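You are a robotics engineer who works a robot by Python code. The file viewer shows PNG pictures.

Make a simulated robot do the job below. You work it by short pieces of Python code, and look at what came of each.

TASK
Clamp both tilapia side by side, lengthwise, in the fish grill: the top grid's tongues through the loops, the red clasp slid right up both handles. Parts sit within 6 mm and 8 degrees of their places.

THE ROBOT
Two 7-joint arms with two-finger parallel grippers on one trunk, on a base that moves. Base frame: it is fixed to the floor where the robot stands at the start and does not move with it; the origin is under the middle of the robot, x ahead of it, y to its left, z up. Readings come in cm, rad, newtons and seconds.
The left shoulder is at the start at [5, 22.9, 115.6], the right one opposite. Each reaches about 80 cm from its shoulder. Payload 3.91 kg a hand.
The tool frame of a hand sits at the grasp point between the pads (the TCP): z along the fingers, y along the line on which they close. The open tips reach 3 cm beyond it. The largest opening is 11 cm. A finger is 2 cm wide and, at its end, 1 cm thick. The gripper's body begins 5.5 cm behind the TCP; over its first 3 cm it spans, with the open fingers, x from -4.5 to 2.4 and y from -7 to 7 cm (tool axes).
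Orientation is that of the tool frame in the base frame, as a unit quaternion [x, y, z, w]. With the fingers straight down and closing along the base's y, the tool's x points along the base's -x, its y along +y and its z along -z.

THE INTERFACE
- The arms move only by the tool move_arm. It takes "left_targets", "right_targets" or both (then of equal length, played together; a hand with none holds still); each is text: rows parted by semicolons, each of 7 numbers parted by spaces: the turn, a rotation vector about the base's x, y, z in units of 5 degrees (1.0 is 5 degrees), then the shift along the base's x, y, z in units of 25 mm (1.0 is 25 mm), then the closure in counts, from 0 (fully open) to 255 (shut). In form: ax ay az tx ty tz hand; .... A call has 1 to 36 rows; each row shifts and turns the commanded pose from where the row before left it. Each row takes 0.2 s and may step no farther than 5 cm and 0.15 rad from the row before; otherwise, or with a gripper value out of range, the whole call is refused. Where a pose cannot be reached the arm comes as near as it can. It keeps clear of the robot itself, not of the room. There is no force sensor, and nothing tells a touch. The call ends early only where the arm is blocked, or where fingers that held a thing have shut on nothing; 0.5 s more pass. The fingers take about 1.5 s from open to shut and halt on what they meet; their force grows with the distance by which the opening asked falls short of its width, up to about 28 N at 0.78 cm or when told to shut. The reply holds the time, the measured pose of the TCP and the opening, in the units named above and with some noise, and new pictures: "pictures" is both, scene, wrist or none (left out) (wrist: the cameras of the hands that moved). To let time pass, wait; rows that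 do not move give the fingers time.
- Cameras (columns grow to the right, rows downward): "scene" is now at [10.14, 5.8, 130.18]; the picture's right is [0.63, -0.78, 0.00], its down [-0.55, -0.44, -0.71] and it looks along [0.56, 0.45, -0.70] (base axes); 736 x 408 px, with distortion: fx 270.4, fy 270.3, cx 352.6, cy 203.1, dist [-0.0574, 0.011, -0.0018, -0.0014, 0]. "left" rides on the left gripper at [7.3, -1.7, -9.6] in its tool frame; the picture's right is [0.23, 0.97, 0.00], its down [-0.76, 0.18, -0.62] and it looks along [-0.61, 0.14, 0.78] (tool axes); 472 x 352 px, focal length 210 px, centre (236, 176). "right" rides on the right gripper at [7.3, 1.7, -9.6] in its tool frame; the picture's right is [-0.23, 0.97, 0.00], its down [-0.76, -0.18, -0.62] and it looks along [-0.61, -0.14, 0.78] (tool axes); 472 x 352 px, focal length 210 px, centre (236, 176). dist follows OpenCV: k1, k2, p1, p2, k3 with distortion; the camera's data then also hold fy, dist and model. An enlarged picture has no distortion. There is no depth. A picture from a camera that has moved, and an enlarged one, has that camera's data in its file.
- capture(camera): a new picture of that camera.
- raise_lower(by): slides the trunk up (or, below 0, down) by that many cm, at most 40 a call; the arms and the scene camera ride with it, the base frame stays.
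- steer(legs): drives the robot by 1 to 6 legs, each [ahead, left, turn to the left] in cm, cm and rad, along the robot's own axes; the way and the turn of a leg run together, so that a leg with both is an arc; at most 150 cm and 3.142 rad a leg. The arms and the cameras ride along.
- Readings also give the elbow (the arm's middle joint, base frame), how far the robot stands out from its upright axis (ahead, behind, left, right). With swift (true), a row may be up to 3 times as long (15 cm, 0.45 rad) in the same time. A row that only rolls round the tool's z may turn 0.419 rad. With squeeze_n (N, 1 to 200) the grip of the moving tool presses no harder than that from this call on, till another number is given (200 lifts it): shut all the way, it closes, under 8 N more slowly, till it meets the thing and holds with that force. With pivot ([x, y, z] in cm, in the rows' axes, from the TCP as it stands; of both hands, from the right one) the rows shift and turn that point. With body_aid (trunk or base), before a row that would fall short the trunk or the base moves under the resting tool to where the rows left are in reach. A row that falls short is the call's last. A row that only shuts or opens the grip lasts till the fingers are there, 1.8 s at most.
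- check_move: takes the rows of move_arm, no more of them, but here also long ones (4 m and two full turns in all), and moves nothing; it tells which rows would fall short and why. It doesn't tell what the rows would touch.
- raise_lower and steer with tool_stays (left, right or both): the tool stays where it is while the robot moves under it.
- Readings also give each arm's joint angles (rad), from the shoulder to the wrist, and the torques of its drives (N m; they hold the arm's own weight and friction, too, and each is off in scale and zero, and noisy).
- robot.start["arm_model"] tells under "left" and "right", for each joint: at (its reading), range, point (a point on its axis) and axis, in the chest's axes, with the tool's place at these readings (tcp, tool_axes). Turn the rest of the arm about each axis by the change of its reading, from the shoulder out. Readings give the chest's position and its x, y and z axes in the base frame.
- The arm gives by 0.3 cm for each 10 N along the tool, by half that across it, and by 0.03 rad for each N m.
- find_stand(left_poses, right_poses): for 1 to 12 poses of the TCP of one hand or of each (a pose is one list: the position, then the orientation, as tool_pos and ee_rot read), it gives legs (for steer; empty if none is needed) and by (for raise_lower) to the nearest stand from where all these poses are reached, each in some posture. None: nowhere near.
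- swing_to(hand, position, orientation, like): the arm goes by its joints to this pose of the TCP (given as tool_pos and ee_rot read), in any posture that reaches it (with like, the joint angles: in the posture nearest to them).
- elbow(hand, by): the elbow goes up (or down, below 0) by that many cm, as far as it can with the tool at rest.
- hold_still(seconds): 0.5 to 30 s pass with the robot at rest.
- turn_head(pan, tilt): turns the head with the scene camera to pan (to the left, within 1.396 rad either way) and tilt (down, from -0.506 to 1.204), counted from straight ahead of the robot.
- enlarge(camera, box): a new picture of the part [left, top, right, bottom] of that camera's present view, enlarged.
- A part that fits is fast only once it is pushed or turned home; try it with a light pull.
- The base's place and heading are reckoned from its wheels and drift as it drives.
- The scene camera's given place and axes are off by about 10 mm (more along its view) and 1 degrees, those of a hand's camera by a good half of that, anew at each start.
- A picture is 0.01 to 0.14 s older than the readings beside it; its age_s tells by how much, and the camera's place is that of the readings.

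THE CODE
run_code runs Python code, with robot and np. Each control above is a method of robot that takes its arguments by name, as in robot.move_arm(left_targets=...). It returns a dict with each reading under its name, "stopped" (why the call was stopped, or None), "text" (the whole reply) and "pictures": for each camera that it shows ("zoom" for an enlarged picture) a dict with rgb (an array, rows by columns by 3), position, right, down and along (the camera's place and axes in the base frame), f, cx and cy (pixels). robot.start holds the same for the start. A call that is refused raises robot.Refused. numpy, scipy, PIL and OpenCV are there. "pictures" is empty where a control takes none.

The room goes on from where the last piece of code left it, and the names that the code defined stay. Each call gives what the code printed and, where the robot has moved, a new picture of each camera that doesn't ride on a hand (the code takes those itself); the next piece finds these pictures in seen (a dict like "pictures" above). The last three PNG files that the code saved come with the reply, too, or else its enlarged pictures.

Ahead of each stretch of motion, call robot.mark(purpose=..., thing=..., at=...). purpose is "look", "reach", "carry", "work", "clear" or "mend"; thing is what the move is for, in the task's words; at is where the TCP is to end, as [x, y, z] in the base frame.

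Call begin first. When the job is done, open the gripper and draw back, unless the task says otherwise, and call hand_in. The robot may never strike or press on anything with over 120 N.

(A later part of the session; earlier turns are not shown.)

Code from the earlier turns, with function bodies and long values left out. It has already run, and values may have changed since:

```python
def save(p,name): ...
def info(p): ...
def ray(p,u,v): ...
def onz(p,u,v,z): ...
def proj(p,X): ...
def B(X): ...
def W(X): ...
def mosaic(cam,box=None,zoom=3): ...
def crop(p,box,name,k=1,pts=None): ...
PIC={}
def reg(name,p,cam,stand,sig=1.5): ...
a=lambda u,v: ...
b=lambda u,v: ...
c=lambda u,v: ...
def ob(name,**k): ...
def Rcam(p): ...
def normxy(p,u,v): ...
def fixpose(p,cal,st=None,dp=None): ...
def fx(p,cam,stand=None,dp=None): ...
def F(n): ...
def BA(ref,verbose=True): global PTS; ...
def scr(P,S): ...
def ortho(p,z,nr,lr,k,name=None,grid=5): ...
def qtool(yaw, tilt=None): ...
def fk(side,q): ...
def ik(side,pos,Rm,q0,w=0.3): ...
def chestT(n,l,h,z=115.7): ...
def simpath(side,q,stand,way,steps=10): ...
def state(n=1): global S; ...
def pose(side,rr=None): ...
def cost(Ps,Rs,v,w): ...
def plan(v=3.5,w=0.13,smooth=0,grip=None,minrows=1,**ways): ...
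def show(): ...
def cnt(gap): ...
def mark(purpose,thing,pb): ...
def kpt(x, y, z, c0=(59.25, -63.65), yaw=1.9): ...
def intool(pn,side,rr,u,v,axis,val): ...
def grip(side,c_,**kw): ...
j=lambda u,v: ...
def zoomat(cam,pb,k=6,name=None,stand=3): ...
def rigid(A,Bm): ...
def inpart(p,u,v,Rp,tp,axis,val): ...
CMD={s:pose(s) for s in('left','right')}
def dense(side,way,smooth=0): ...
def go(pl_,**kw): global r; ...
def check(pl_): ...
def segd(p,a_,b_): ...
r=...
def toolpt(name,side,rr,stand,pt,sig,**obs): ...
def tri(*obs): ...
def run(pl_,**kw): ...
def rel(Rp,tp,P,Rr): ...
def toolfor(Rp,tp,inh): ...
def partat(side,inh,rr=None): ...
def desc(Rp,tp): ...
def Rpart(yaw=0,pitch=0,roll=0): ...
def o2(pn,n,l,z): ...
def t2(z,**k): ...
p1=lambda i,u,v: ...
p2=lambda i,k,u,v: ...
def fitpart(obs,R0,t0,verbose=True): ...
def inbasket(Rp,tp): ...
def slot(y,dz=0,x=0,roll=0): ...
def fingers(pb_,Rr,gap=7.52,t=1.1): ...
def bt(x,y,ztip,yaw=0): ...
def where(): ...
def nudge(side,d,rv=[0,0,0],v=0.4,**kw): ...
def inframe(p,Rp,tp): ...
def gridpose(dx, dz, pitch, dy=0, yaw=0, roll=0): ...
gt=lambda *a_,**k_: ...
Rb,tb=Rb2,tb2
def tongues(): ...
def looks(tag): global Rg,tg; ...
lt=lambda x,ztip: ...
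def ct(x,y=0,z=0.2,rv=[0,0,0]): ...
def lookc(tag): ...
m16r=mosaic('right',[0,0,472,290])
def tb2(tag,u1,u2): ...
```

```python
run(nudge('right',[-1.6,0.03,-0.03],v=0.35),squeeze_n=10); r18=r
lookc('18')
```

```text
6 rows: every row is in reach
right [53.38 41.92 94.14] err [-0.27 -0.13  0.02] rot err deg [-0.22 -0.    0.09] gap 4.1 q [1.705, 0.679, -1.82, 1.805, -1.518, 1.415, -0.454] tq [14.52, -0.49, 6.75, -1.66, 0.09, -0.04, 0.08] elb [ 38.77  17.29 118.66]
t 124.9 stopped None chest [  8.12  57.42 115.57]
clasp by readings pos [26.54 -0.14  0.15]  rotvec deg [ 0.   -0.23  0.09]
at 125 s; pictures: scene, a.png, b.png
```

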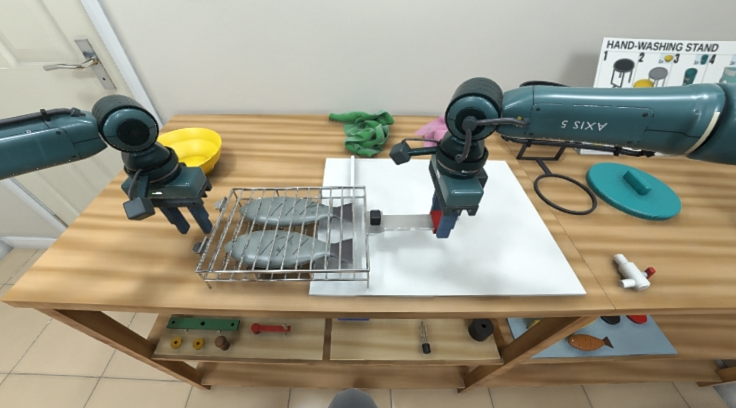

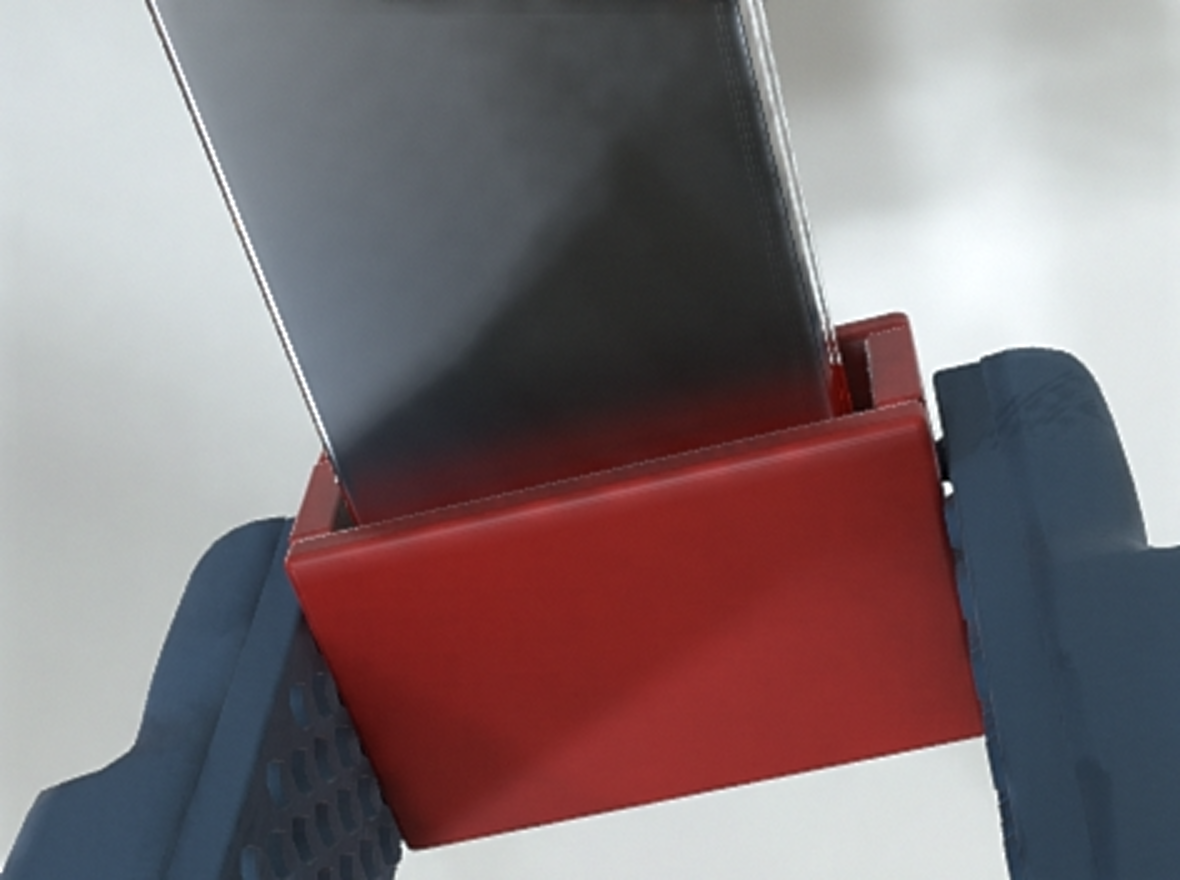

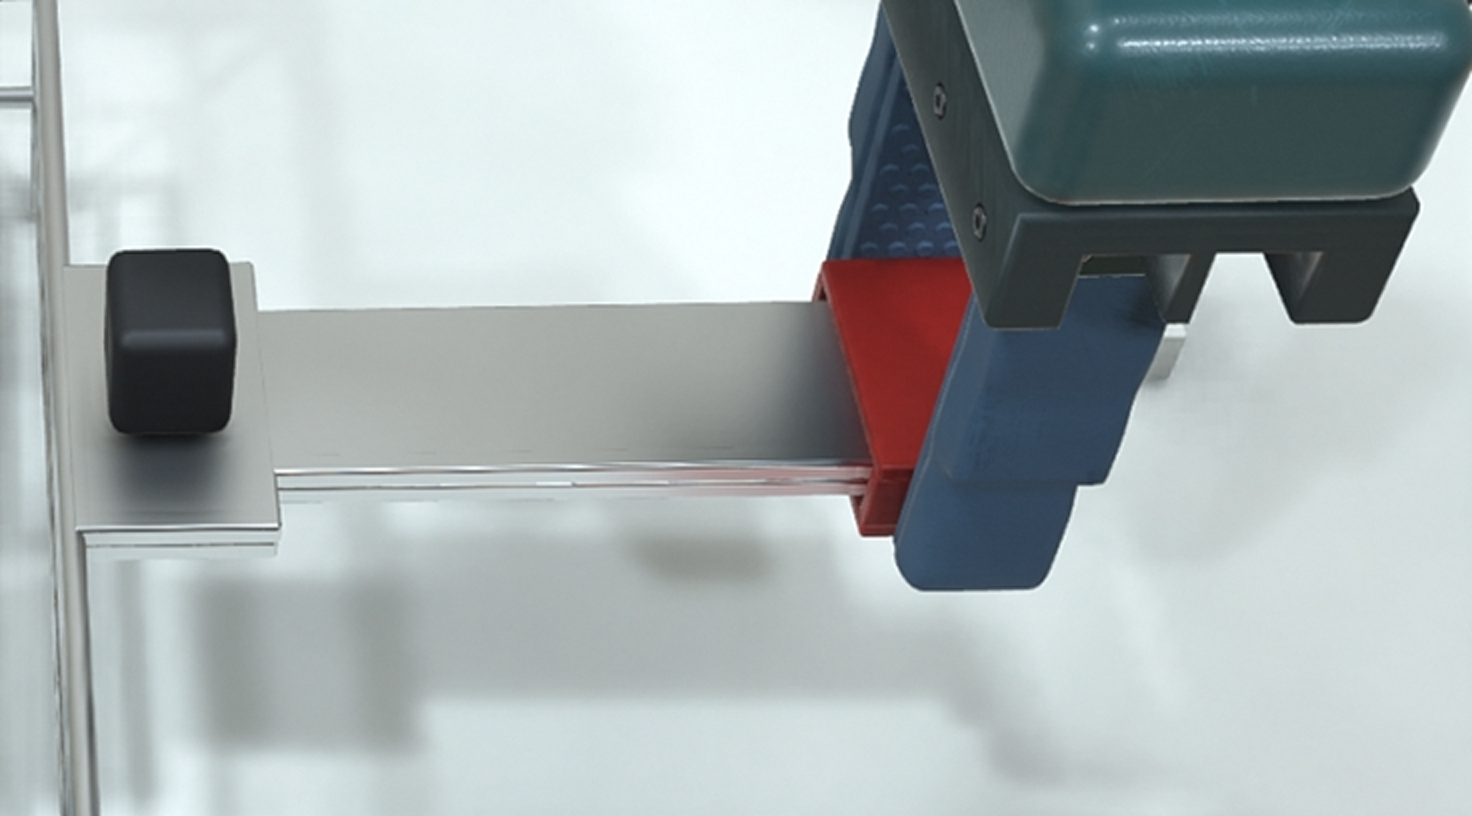

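```python
def rel2(side,d):
    P,Rr=CMD[side]; return [(B(P+Rb.apply(d)),Rr)]
run(plan(right=rel2('right',[-7.5,0.03,0]),left=rel2('left',[1.05,0,0]),v=0.8),squeeze_n=12); r19=r
lookc('19'); print(Rb.inv().apply(pose('left')[0]-tb))
m19l=mosaic('left',[0,0,472,290]); reg('m19l',m19l,'left',3); save(m19l,'c.png')
```

```text
11 rows: every row is in reach
right [53.44 49.44 93.98] err [-0.26 -0.12  0.08] rot err deg [-0.22 -0.    0.09] gap 4.09 q [1.691, 0.463, -1.806, 1.71, -1.497, 1.405, -0.332] tq [15.63, -0.35, 7.04, -1.81, 0.12, -0.03, 0.02] elb [ 41.71  22.74 118.65]
left [53.68 85.26 92.17] err [ 0.03  0.07 -0.  ] rot err deg [-0.11 -0.21  0.09] gap 3.37 q [1.571, 0.997, -1.71, 1.791, 1.56, -1.412, 0.784] tq [13.81, -0.03, 5.39, -0.84, 0.03, -0.01, -0.16] elb [ 31.53 105.51 115.33]
t 127.5 stopped None chest [  8.15  57.56 115.62]
clasp by readings pos [19.03 -0.1   0.21]  rotvec deg [ 0.   -0.23  0.09]
[-16.83   0.03   1.8 ]
at 128 s; pictures: scene, a.png, b.png, c.png
```

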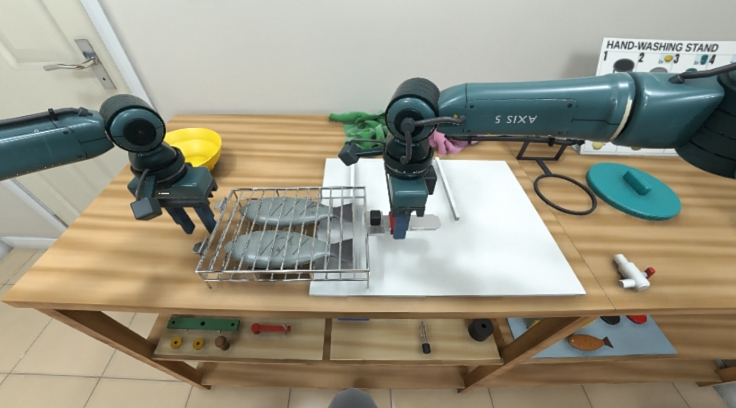

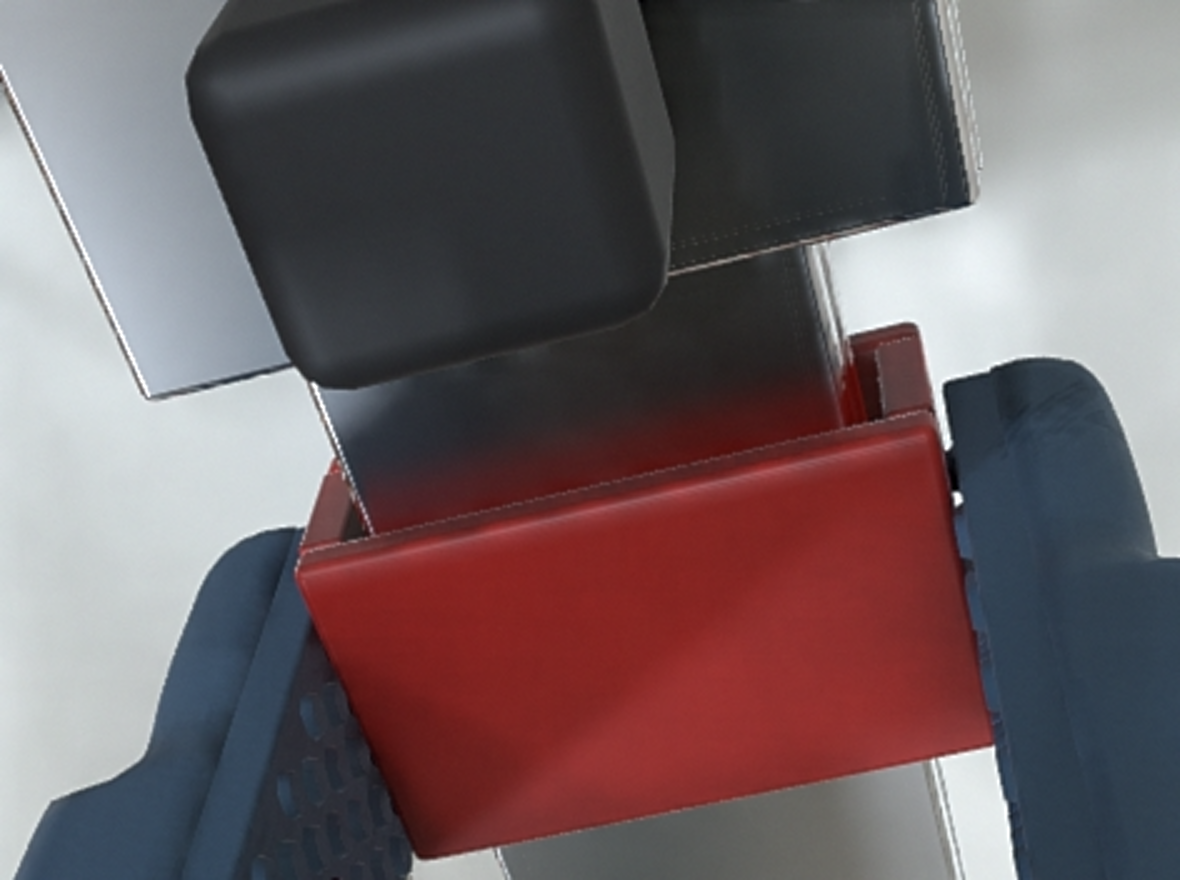

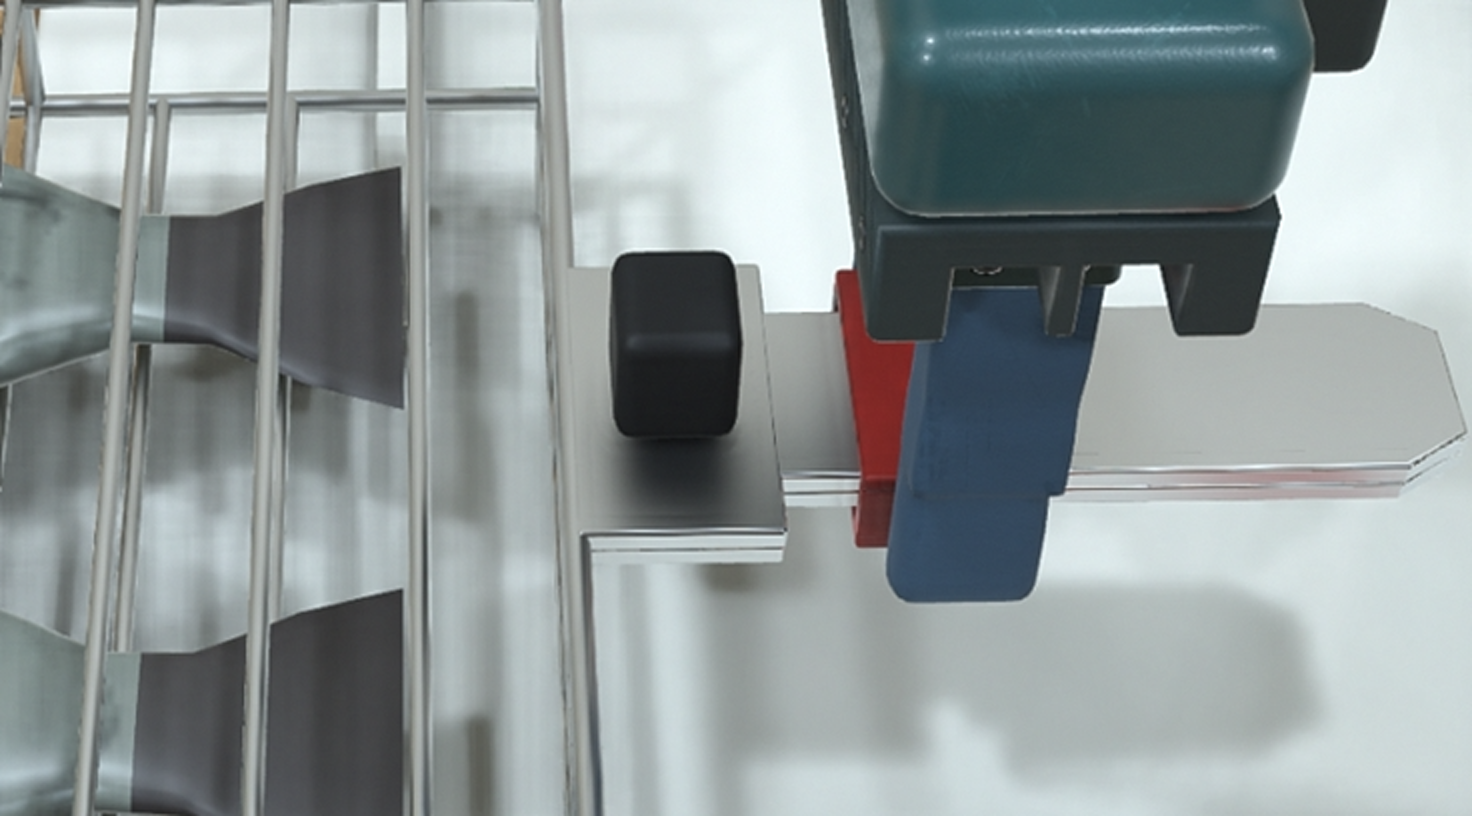

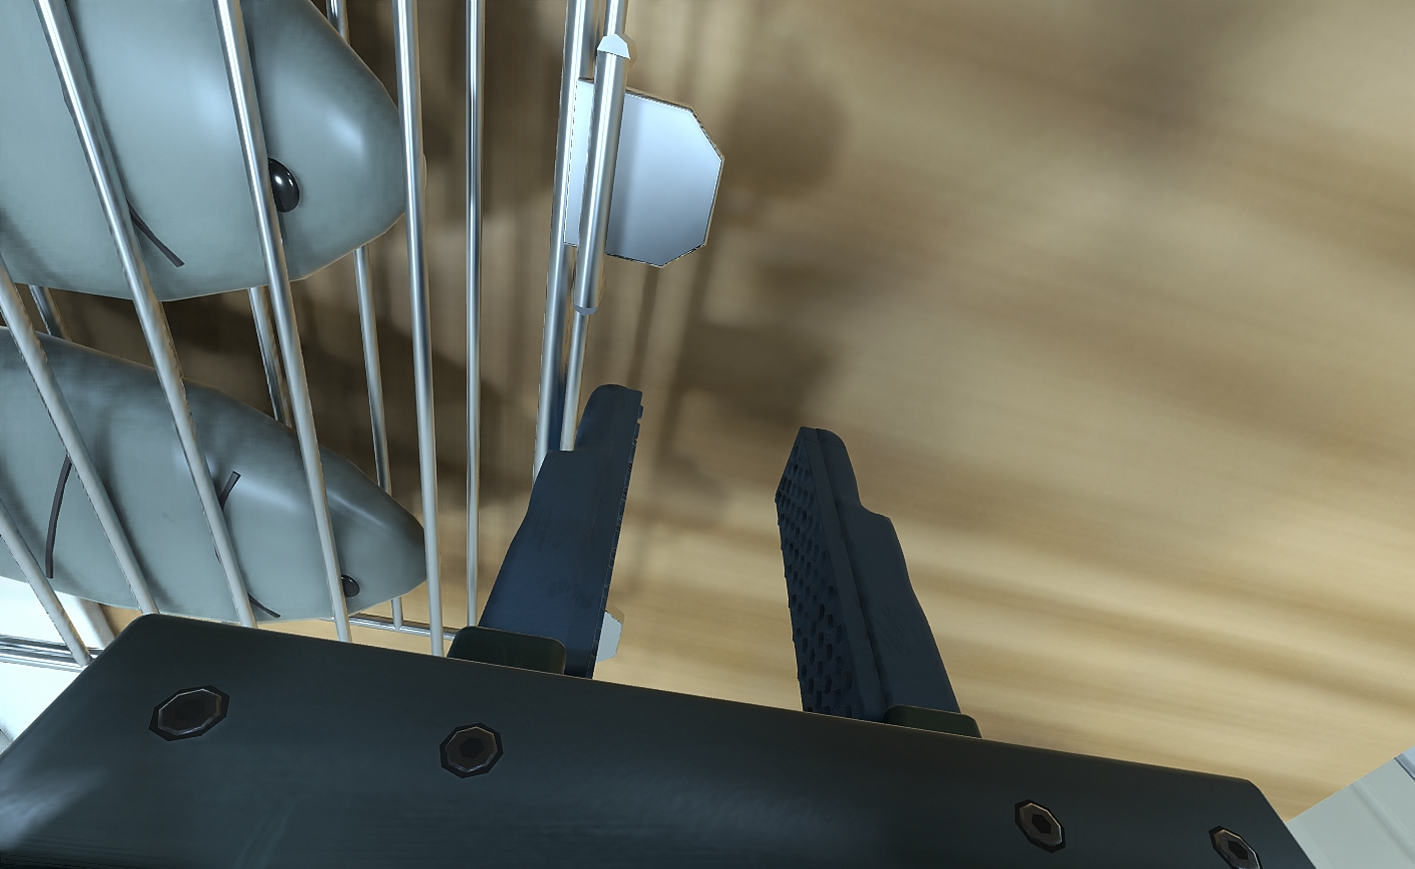

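```python
run(nudge('right',[-1.75,0.02,0],v=0.4),squeeze_n=16); r20=r
lookc('20'); print(Rb.inv().apply(pose('left')[0]-tb),r['left_joint torques'])
m20l=mosaic('left',[0,0,472,290]); reg('m20l',m20l,'left',3); save(m20l,'c.png')
```

```text
6 rows: every row is in reach
right [53.6  50.95 93.91] err [-0.12 -0.35  0.07] rot err deg [-0.33 -0.05 -0.01] gap 4.08 q [1.686, 0.412, -1.801, 1.676, -1.494, 1.412, -0.312] tq [15.43, -1.54, 7.91, -1.79, 0.33, -0.96, 0.0] elb [ 42.61  24.44 118.45]
t 129.0 stopped None chest [  8.15  57.52 115.62]
clasp by readings pos [17.52  0.06  0.18]  rotvec deg [ 0.05 -0.33 -0.02]
[-16.82   0.04   1.81] [13.92, 0.03, 5.43, -0.74, 0.06, 0.06, -0.14]
at 129 s; pictures: scene, a.png, b.png, c.png
```

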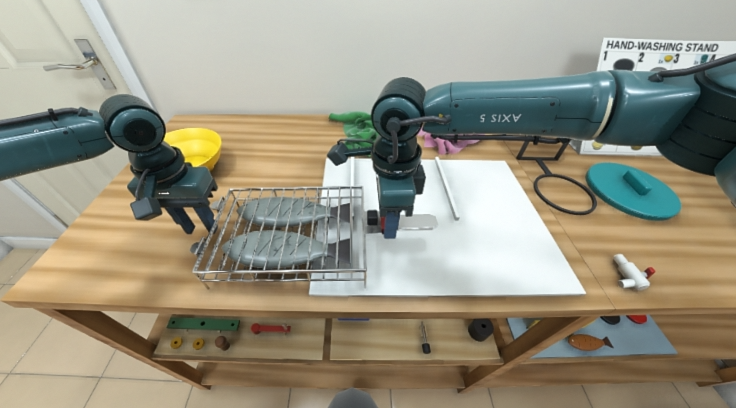

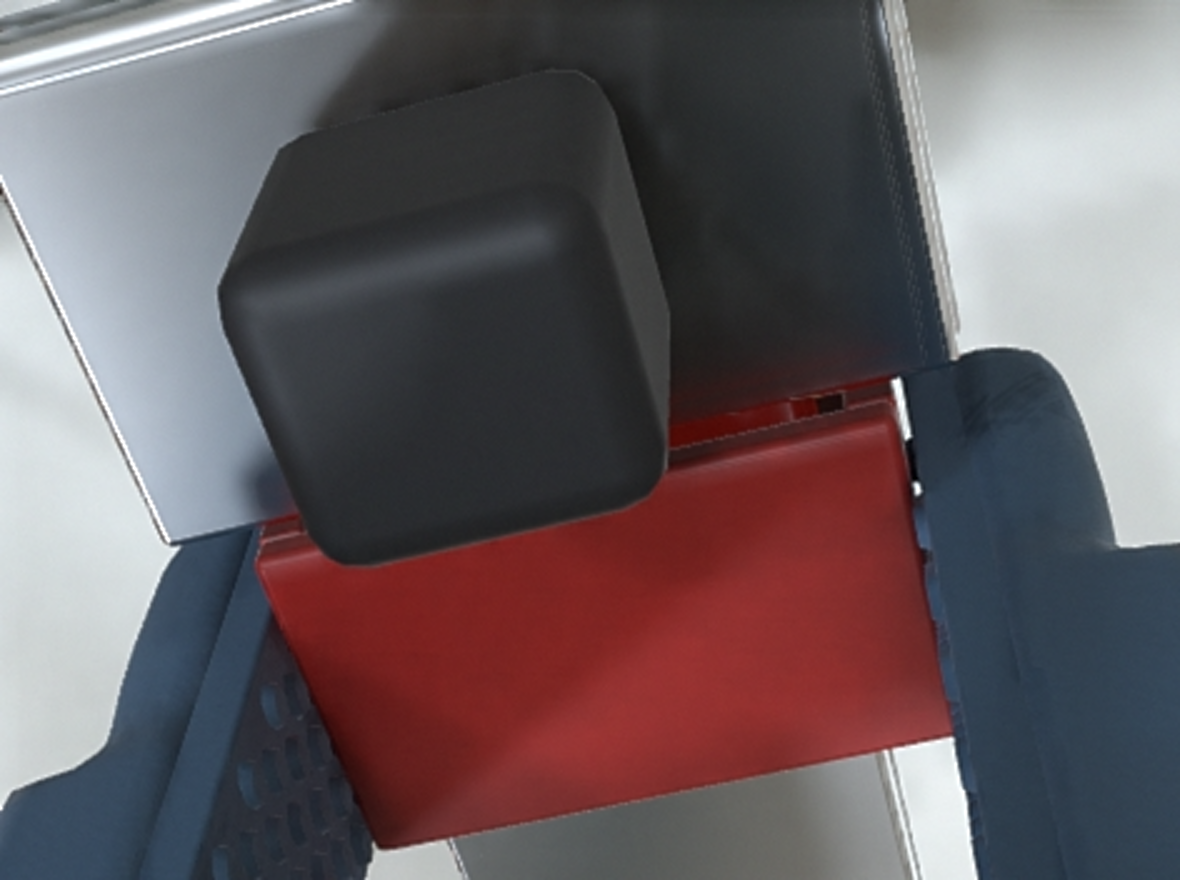

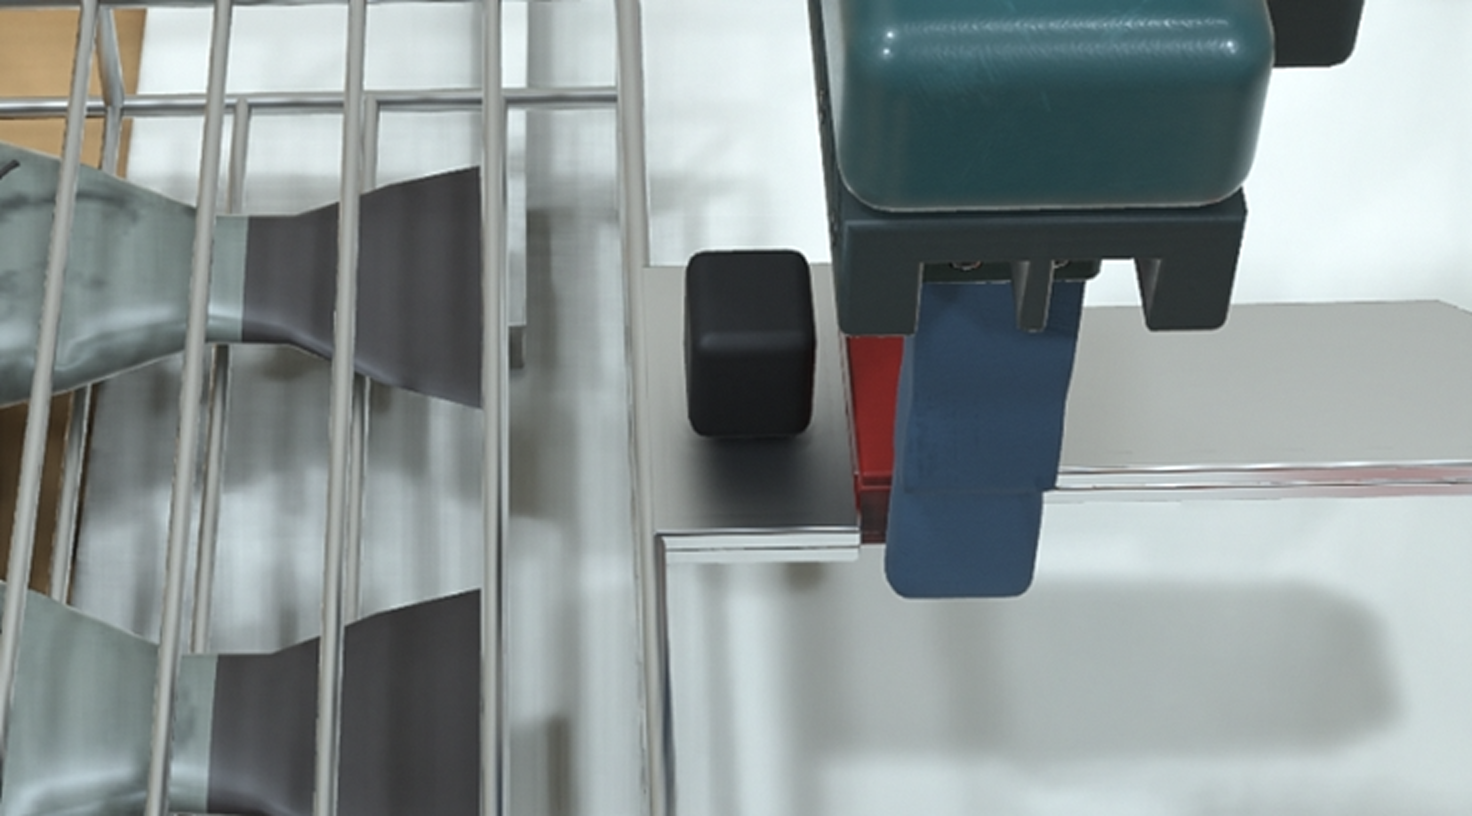

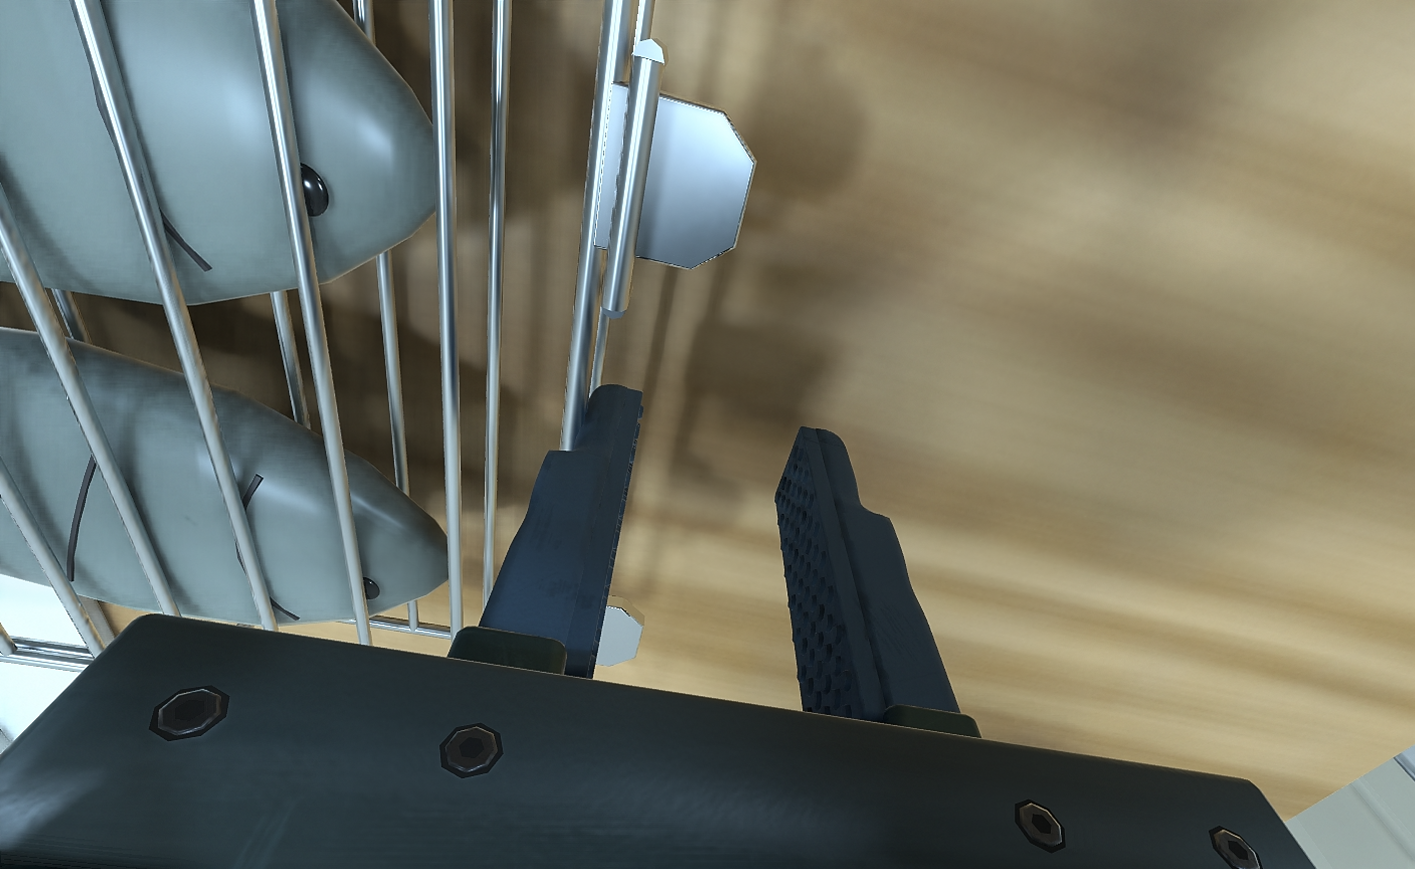

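```python
run(nudge('right',[-0.5,0,0],v=0.25),squeeze_n=18); r21=r
print(Rb.inv().apply(pose('left')[0]-tb),r['left_joint torques'])
lookc('21')
m21l=mosaic('left',[0,0,472,290]); reg('m21l',m21l,'left',3); save(m21l,'c.png')
```

```text
4 rows: every row is in reach
right [53.58 51.3  93.96] err [-0.14 -0.5   0.13] rot err deg [-0.78  0.13 -0.02] gap 4.08 q [1.684, 0.398, -1.801, 1.667, -1.494, 1.417, -0.309] tq [14.79, -2.78, 9.16, -1.18, 0.6, -2.27, -0.01] elb [ 42.58  24.89 118.7 ]
t 130.1 stopped None chest [  8.13  57.51 115.62]
[-17.14   0.02   1.83] [13.76, -1.44, 5.85, 0.84, 0.71, 0.75, -0.12]
clasp by readings pos [17.19  0.03  0.24]  rotvec deg [-0.13 -0.78 -0.02]
at 130 s; pictures: scene, a.png, b.png, c.png
```

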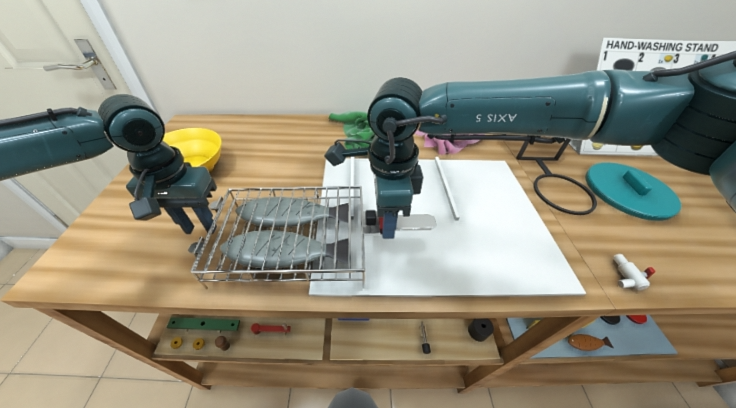

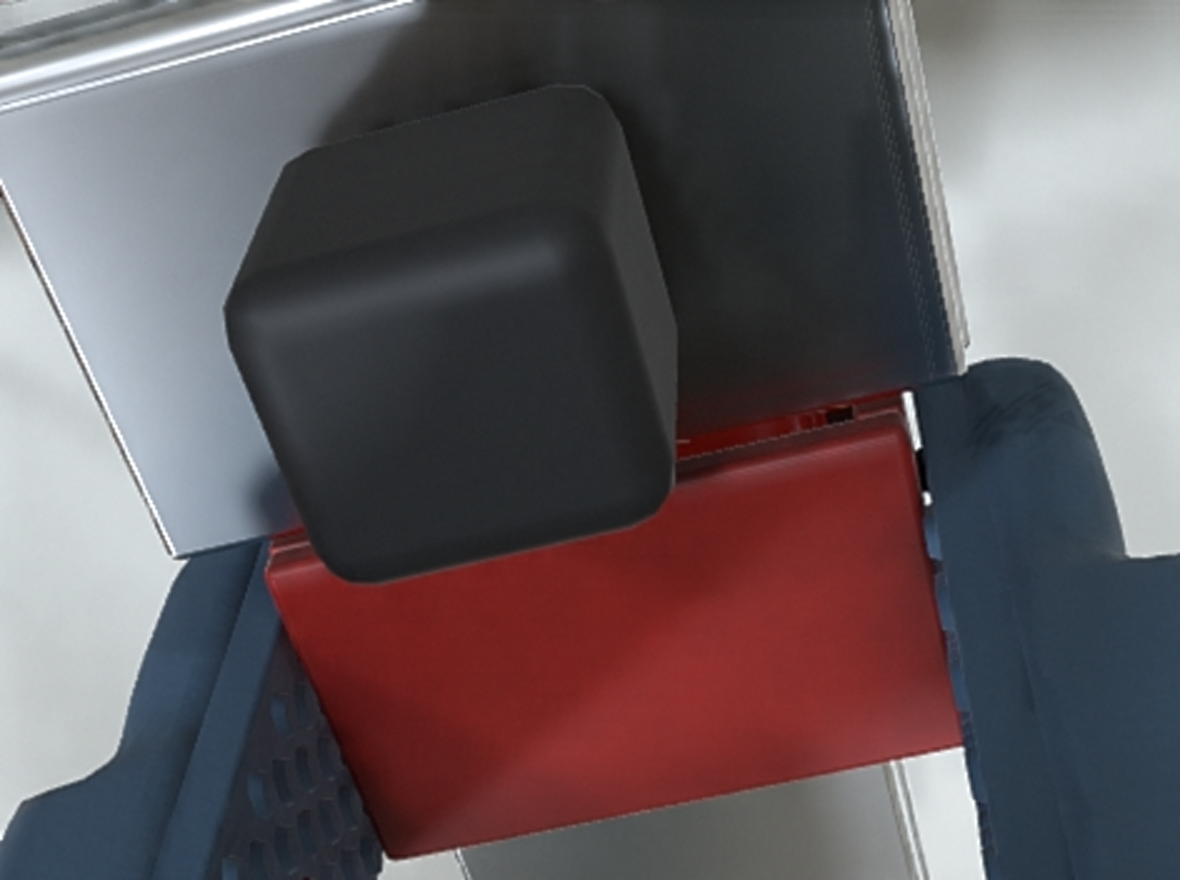

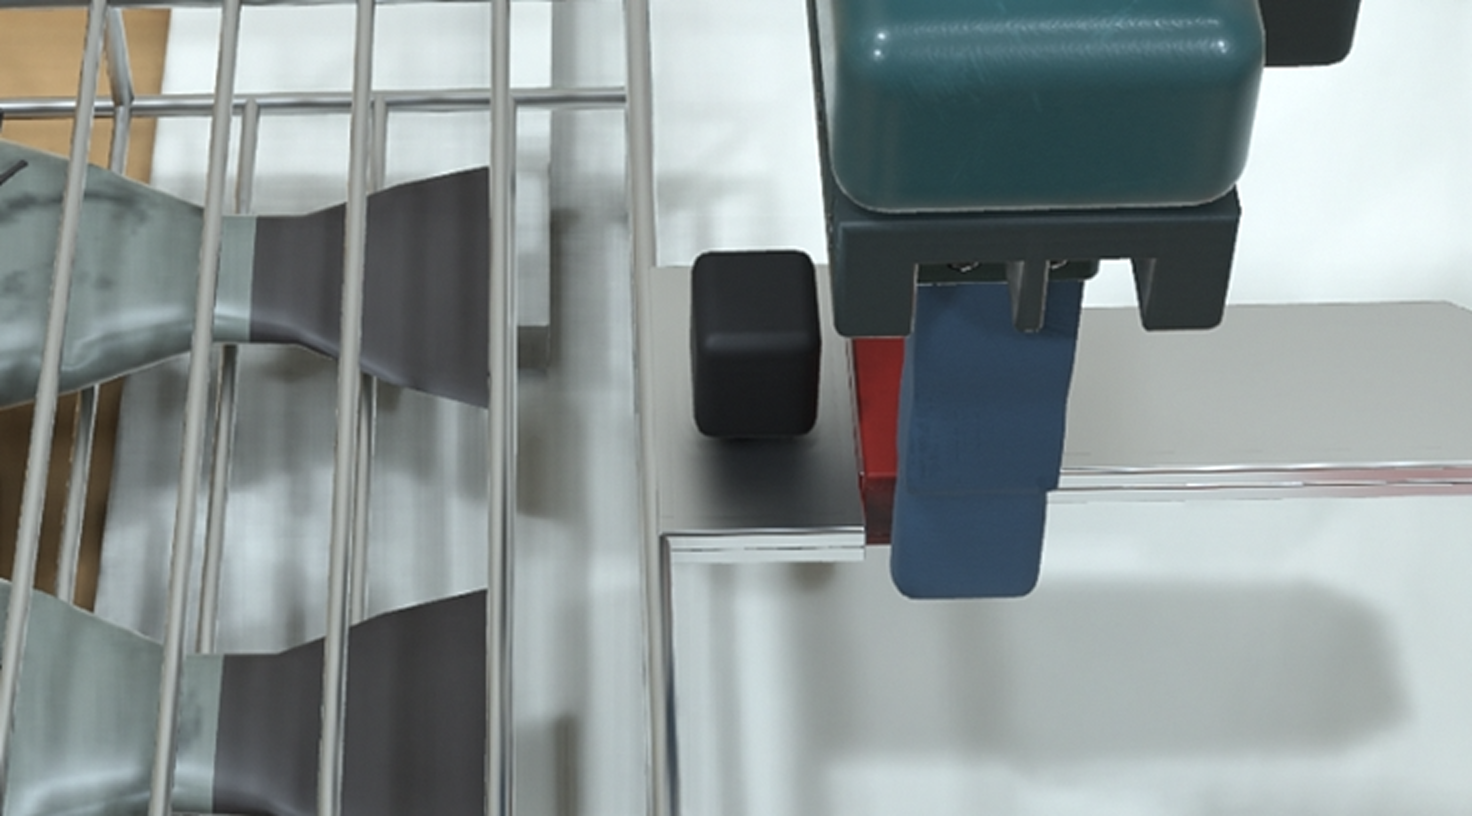

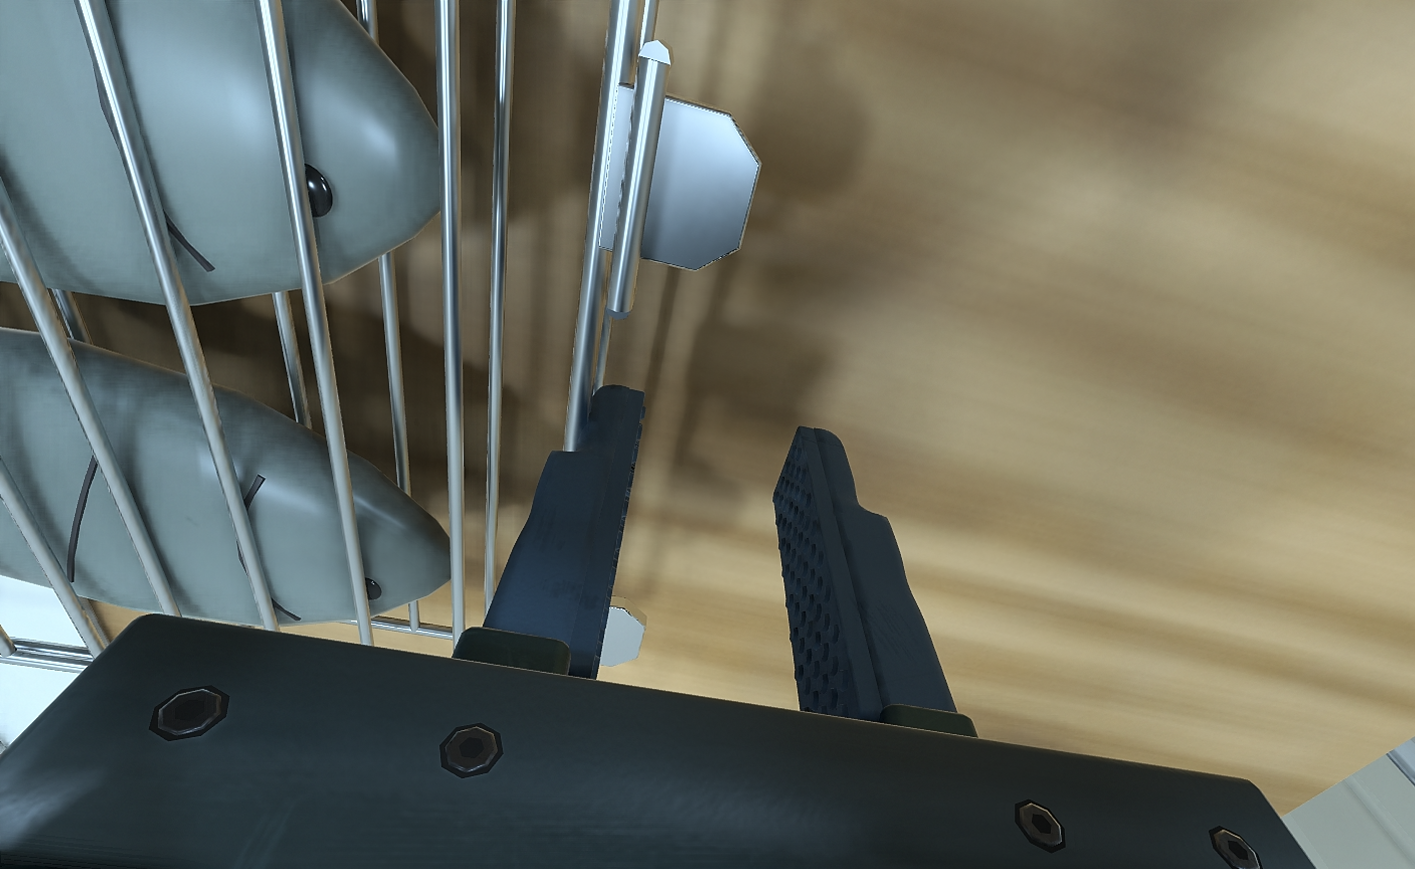

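```python
run(nudge('right',[0.95,0,0],v=0.3),squeeze_n=18); r22=r
print(Rb.inv().apply(pose('left')[0]-tb),r['left_joint torques'])
lookc('22')
m22l=mosaic('left',[0,0,472,290]); reg('m22l',m22l,'left',3); save(m22l,'c.png')
```

```text
5 rows: every row is in reach
right [53.49 50.9  94.15] err [-0.23  0.05  0.29] rot err deg [ 0.03 -0.01  0.14] gap 4.08 q [1.686, 0.424, -1.798, 1.689, -1.496, 1.408, -0.314] tq [15.87, 0.32, 6.75, -1.49, 0.11, -0.04, 0.05] elb [ 42.45  23.99 118.49]
t 131.3 stopped None chest [  8.15  57.58 115.62]
[-17.14   0.02   1.82] [13.72, -1.1, 5.71, 0.38, 0.5, 0.6, -0.13]
clasp by readings pos [17.56 -0.05  0.42]  rotvec deg [0.02 0.03 0.13]
at 131 s; pictures: scene, a.png, b.png, c.png
```

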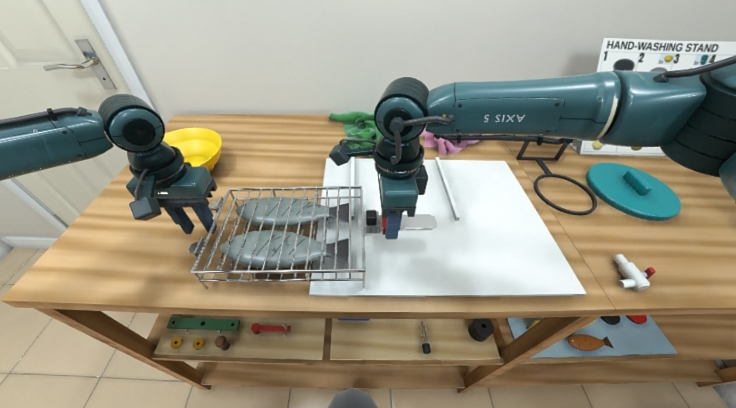

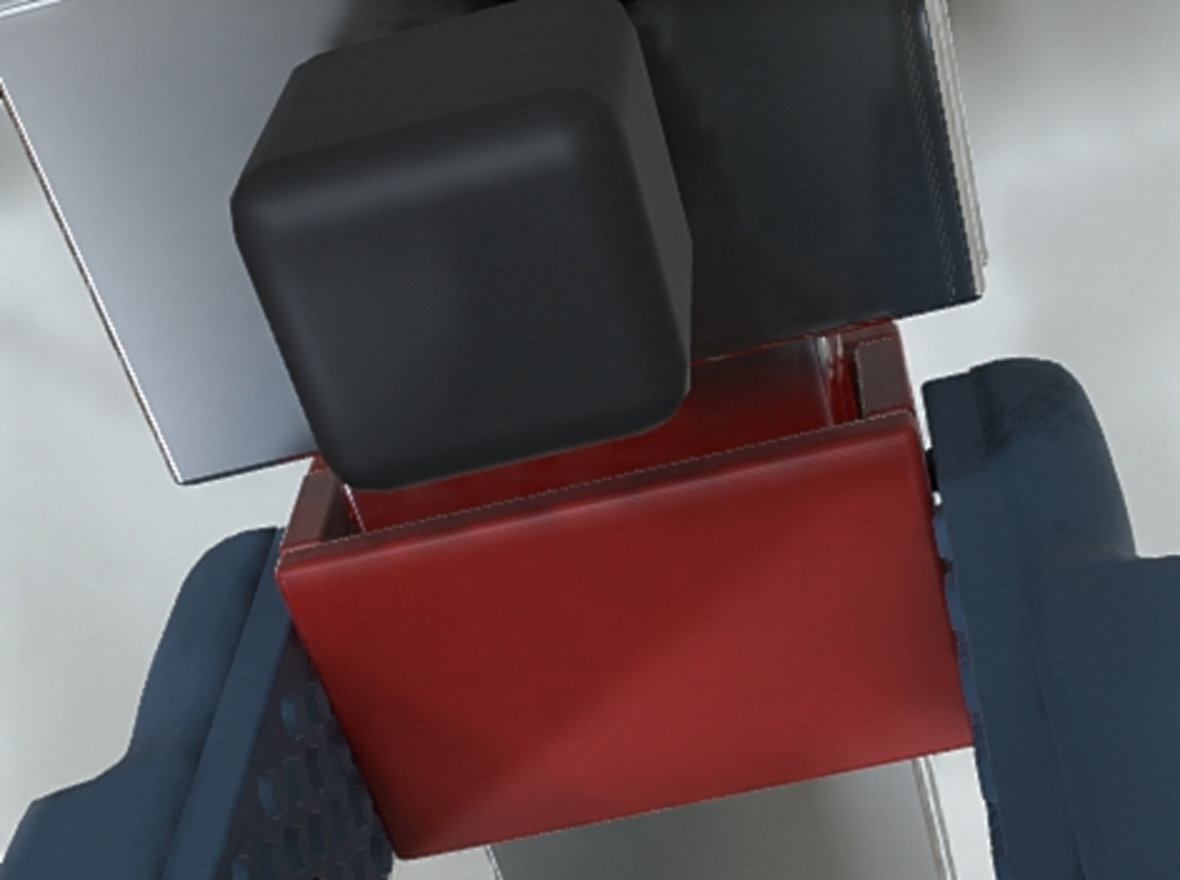

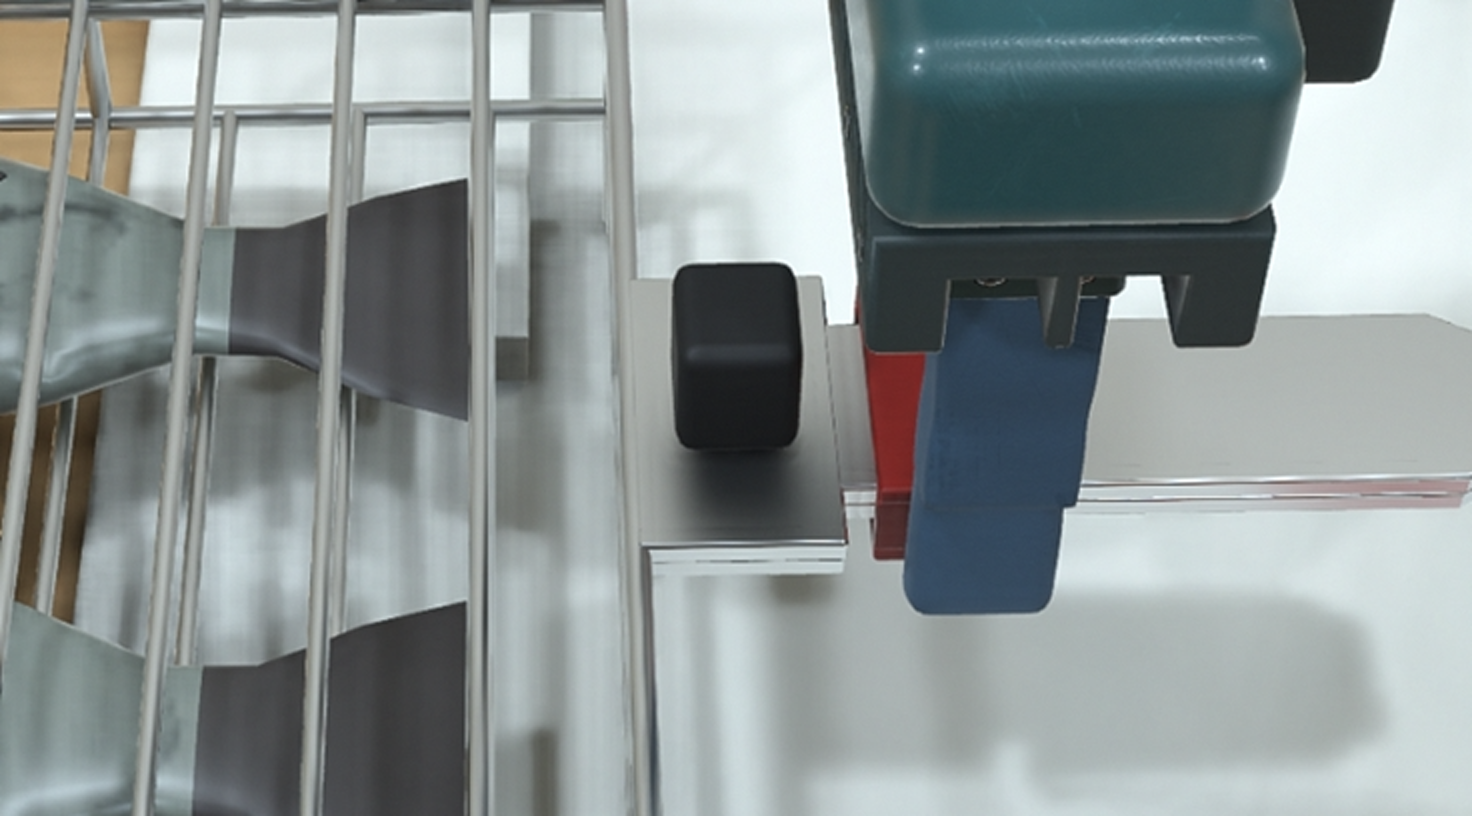

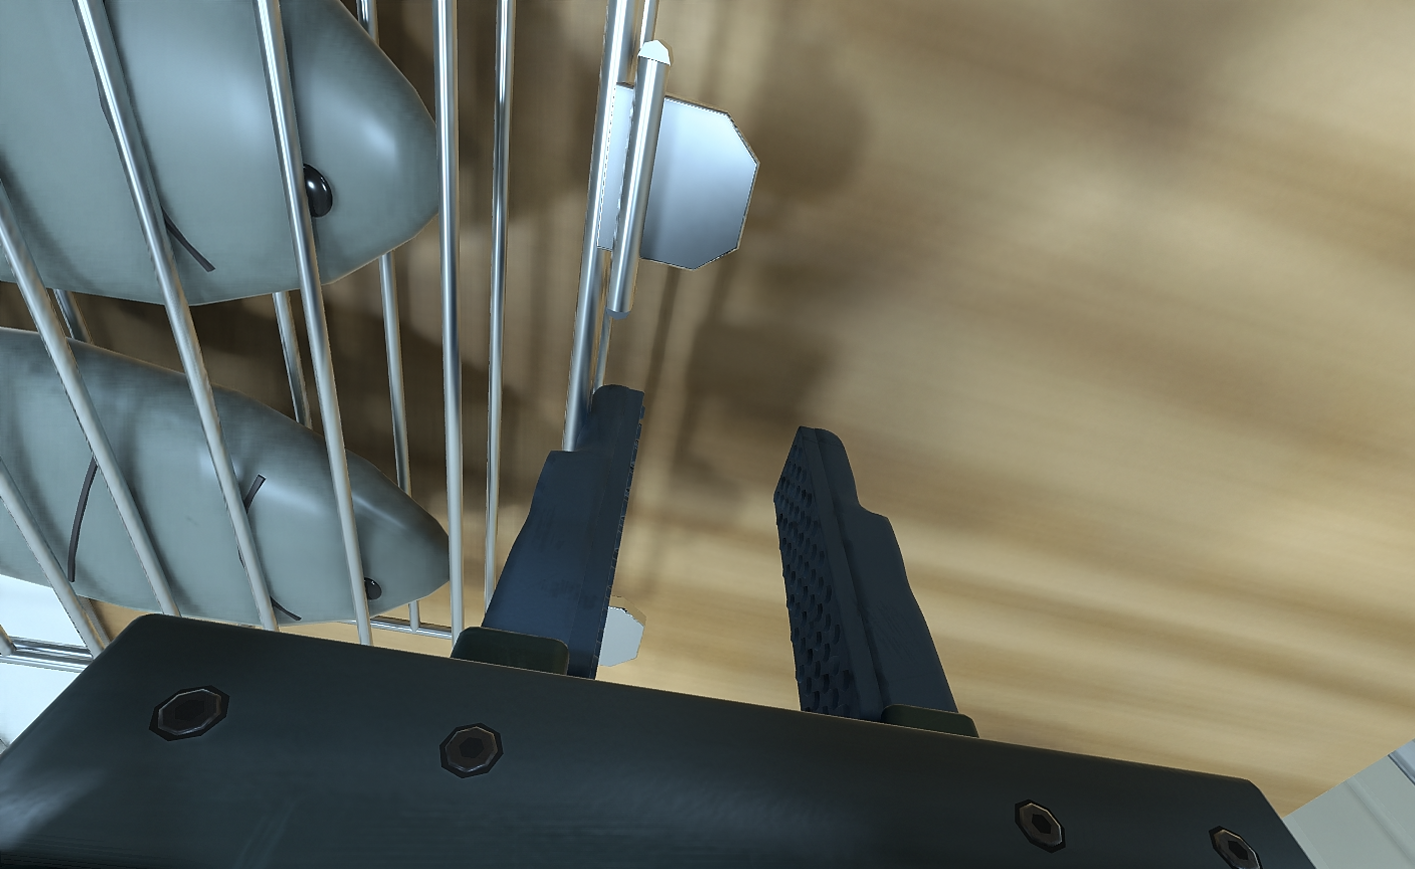

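```python
mark("work","red clasp",ct(16.9)[0])
run(nudge('right',[2.0,0,0],v=0.8),squeeze_n=24)
run(nudge('right',[-4.2,0.03,0],v=0.7),squeeze_n=24); r23=r
print(Rb.inv().apply(pose('left')[0]-tb),r['left_joint torques'],r['left_finger_gap'])
lookc('23')
m23l=mosaic('left',[0,0,472,290]); reg('m23l',m23l,'left',3); save(m23l,'c.png')
```

```text
4 rows: every row is in reach
right [53.4  48.83 94.07] err [-0.31 -0.02  0.15] rot err deg [-0.07 -0.06  0.14] gap 4.03 q [1.689, 0.482, -1.803, 1.719, -1.503, 1.408, -0.342] tq [16.06, -0.14, 6.81, -1.85, 0.16, 0.09, -0.04] elb [ 41.54  22.44 118.57]
t 132.4 stopped None chest [  8.14  57.58 115.62]
8 rows: every row is in reach
right [53.54 52.12 93.76] err [-0.21 -0.93 -0.03] rot err deg [-1.65  0.12 -0.02] gap 4.03 q [1.677, 0.363, -1.794, 1.641, -1.497, 1.435, -0.298] tq [15.74, -4.65, 11.92, -0.11, 1.11, -4.84, 0.2] elb [ 42.92  25.83 118.51]
t 134.4 stopped None chest [  8.19  57.39 115.43]
[-17.47   0.05   1.96] [13.6, -4.85, 6.71, 4.51, 2.02, 2.23, -0.1] 3.09
clasp by readings pos [16.4  -0.01  0.07]  rotvec deg [-0.11 -1.65 -0.02]
at 134 s; pictures: scene, a.png, b.png, c.png
```

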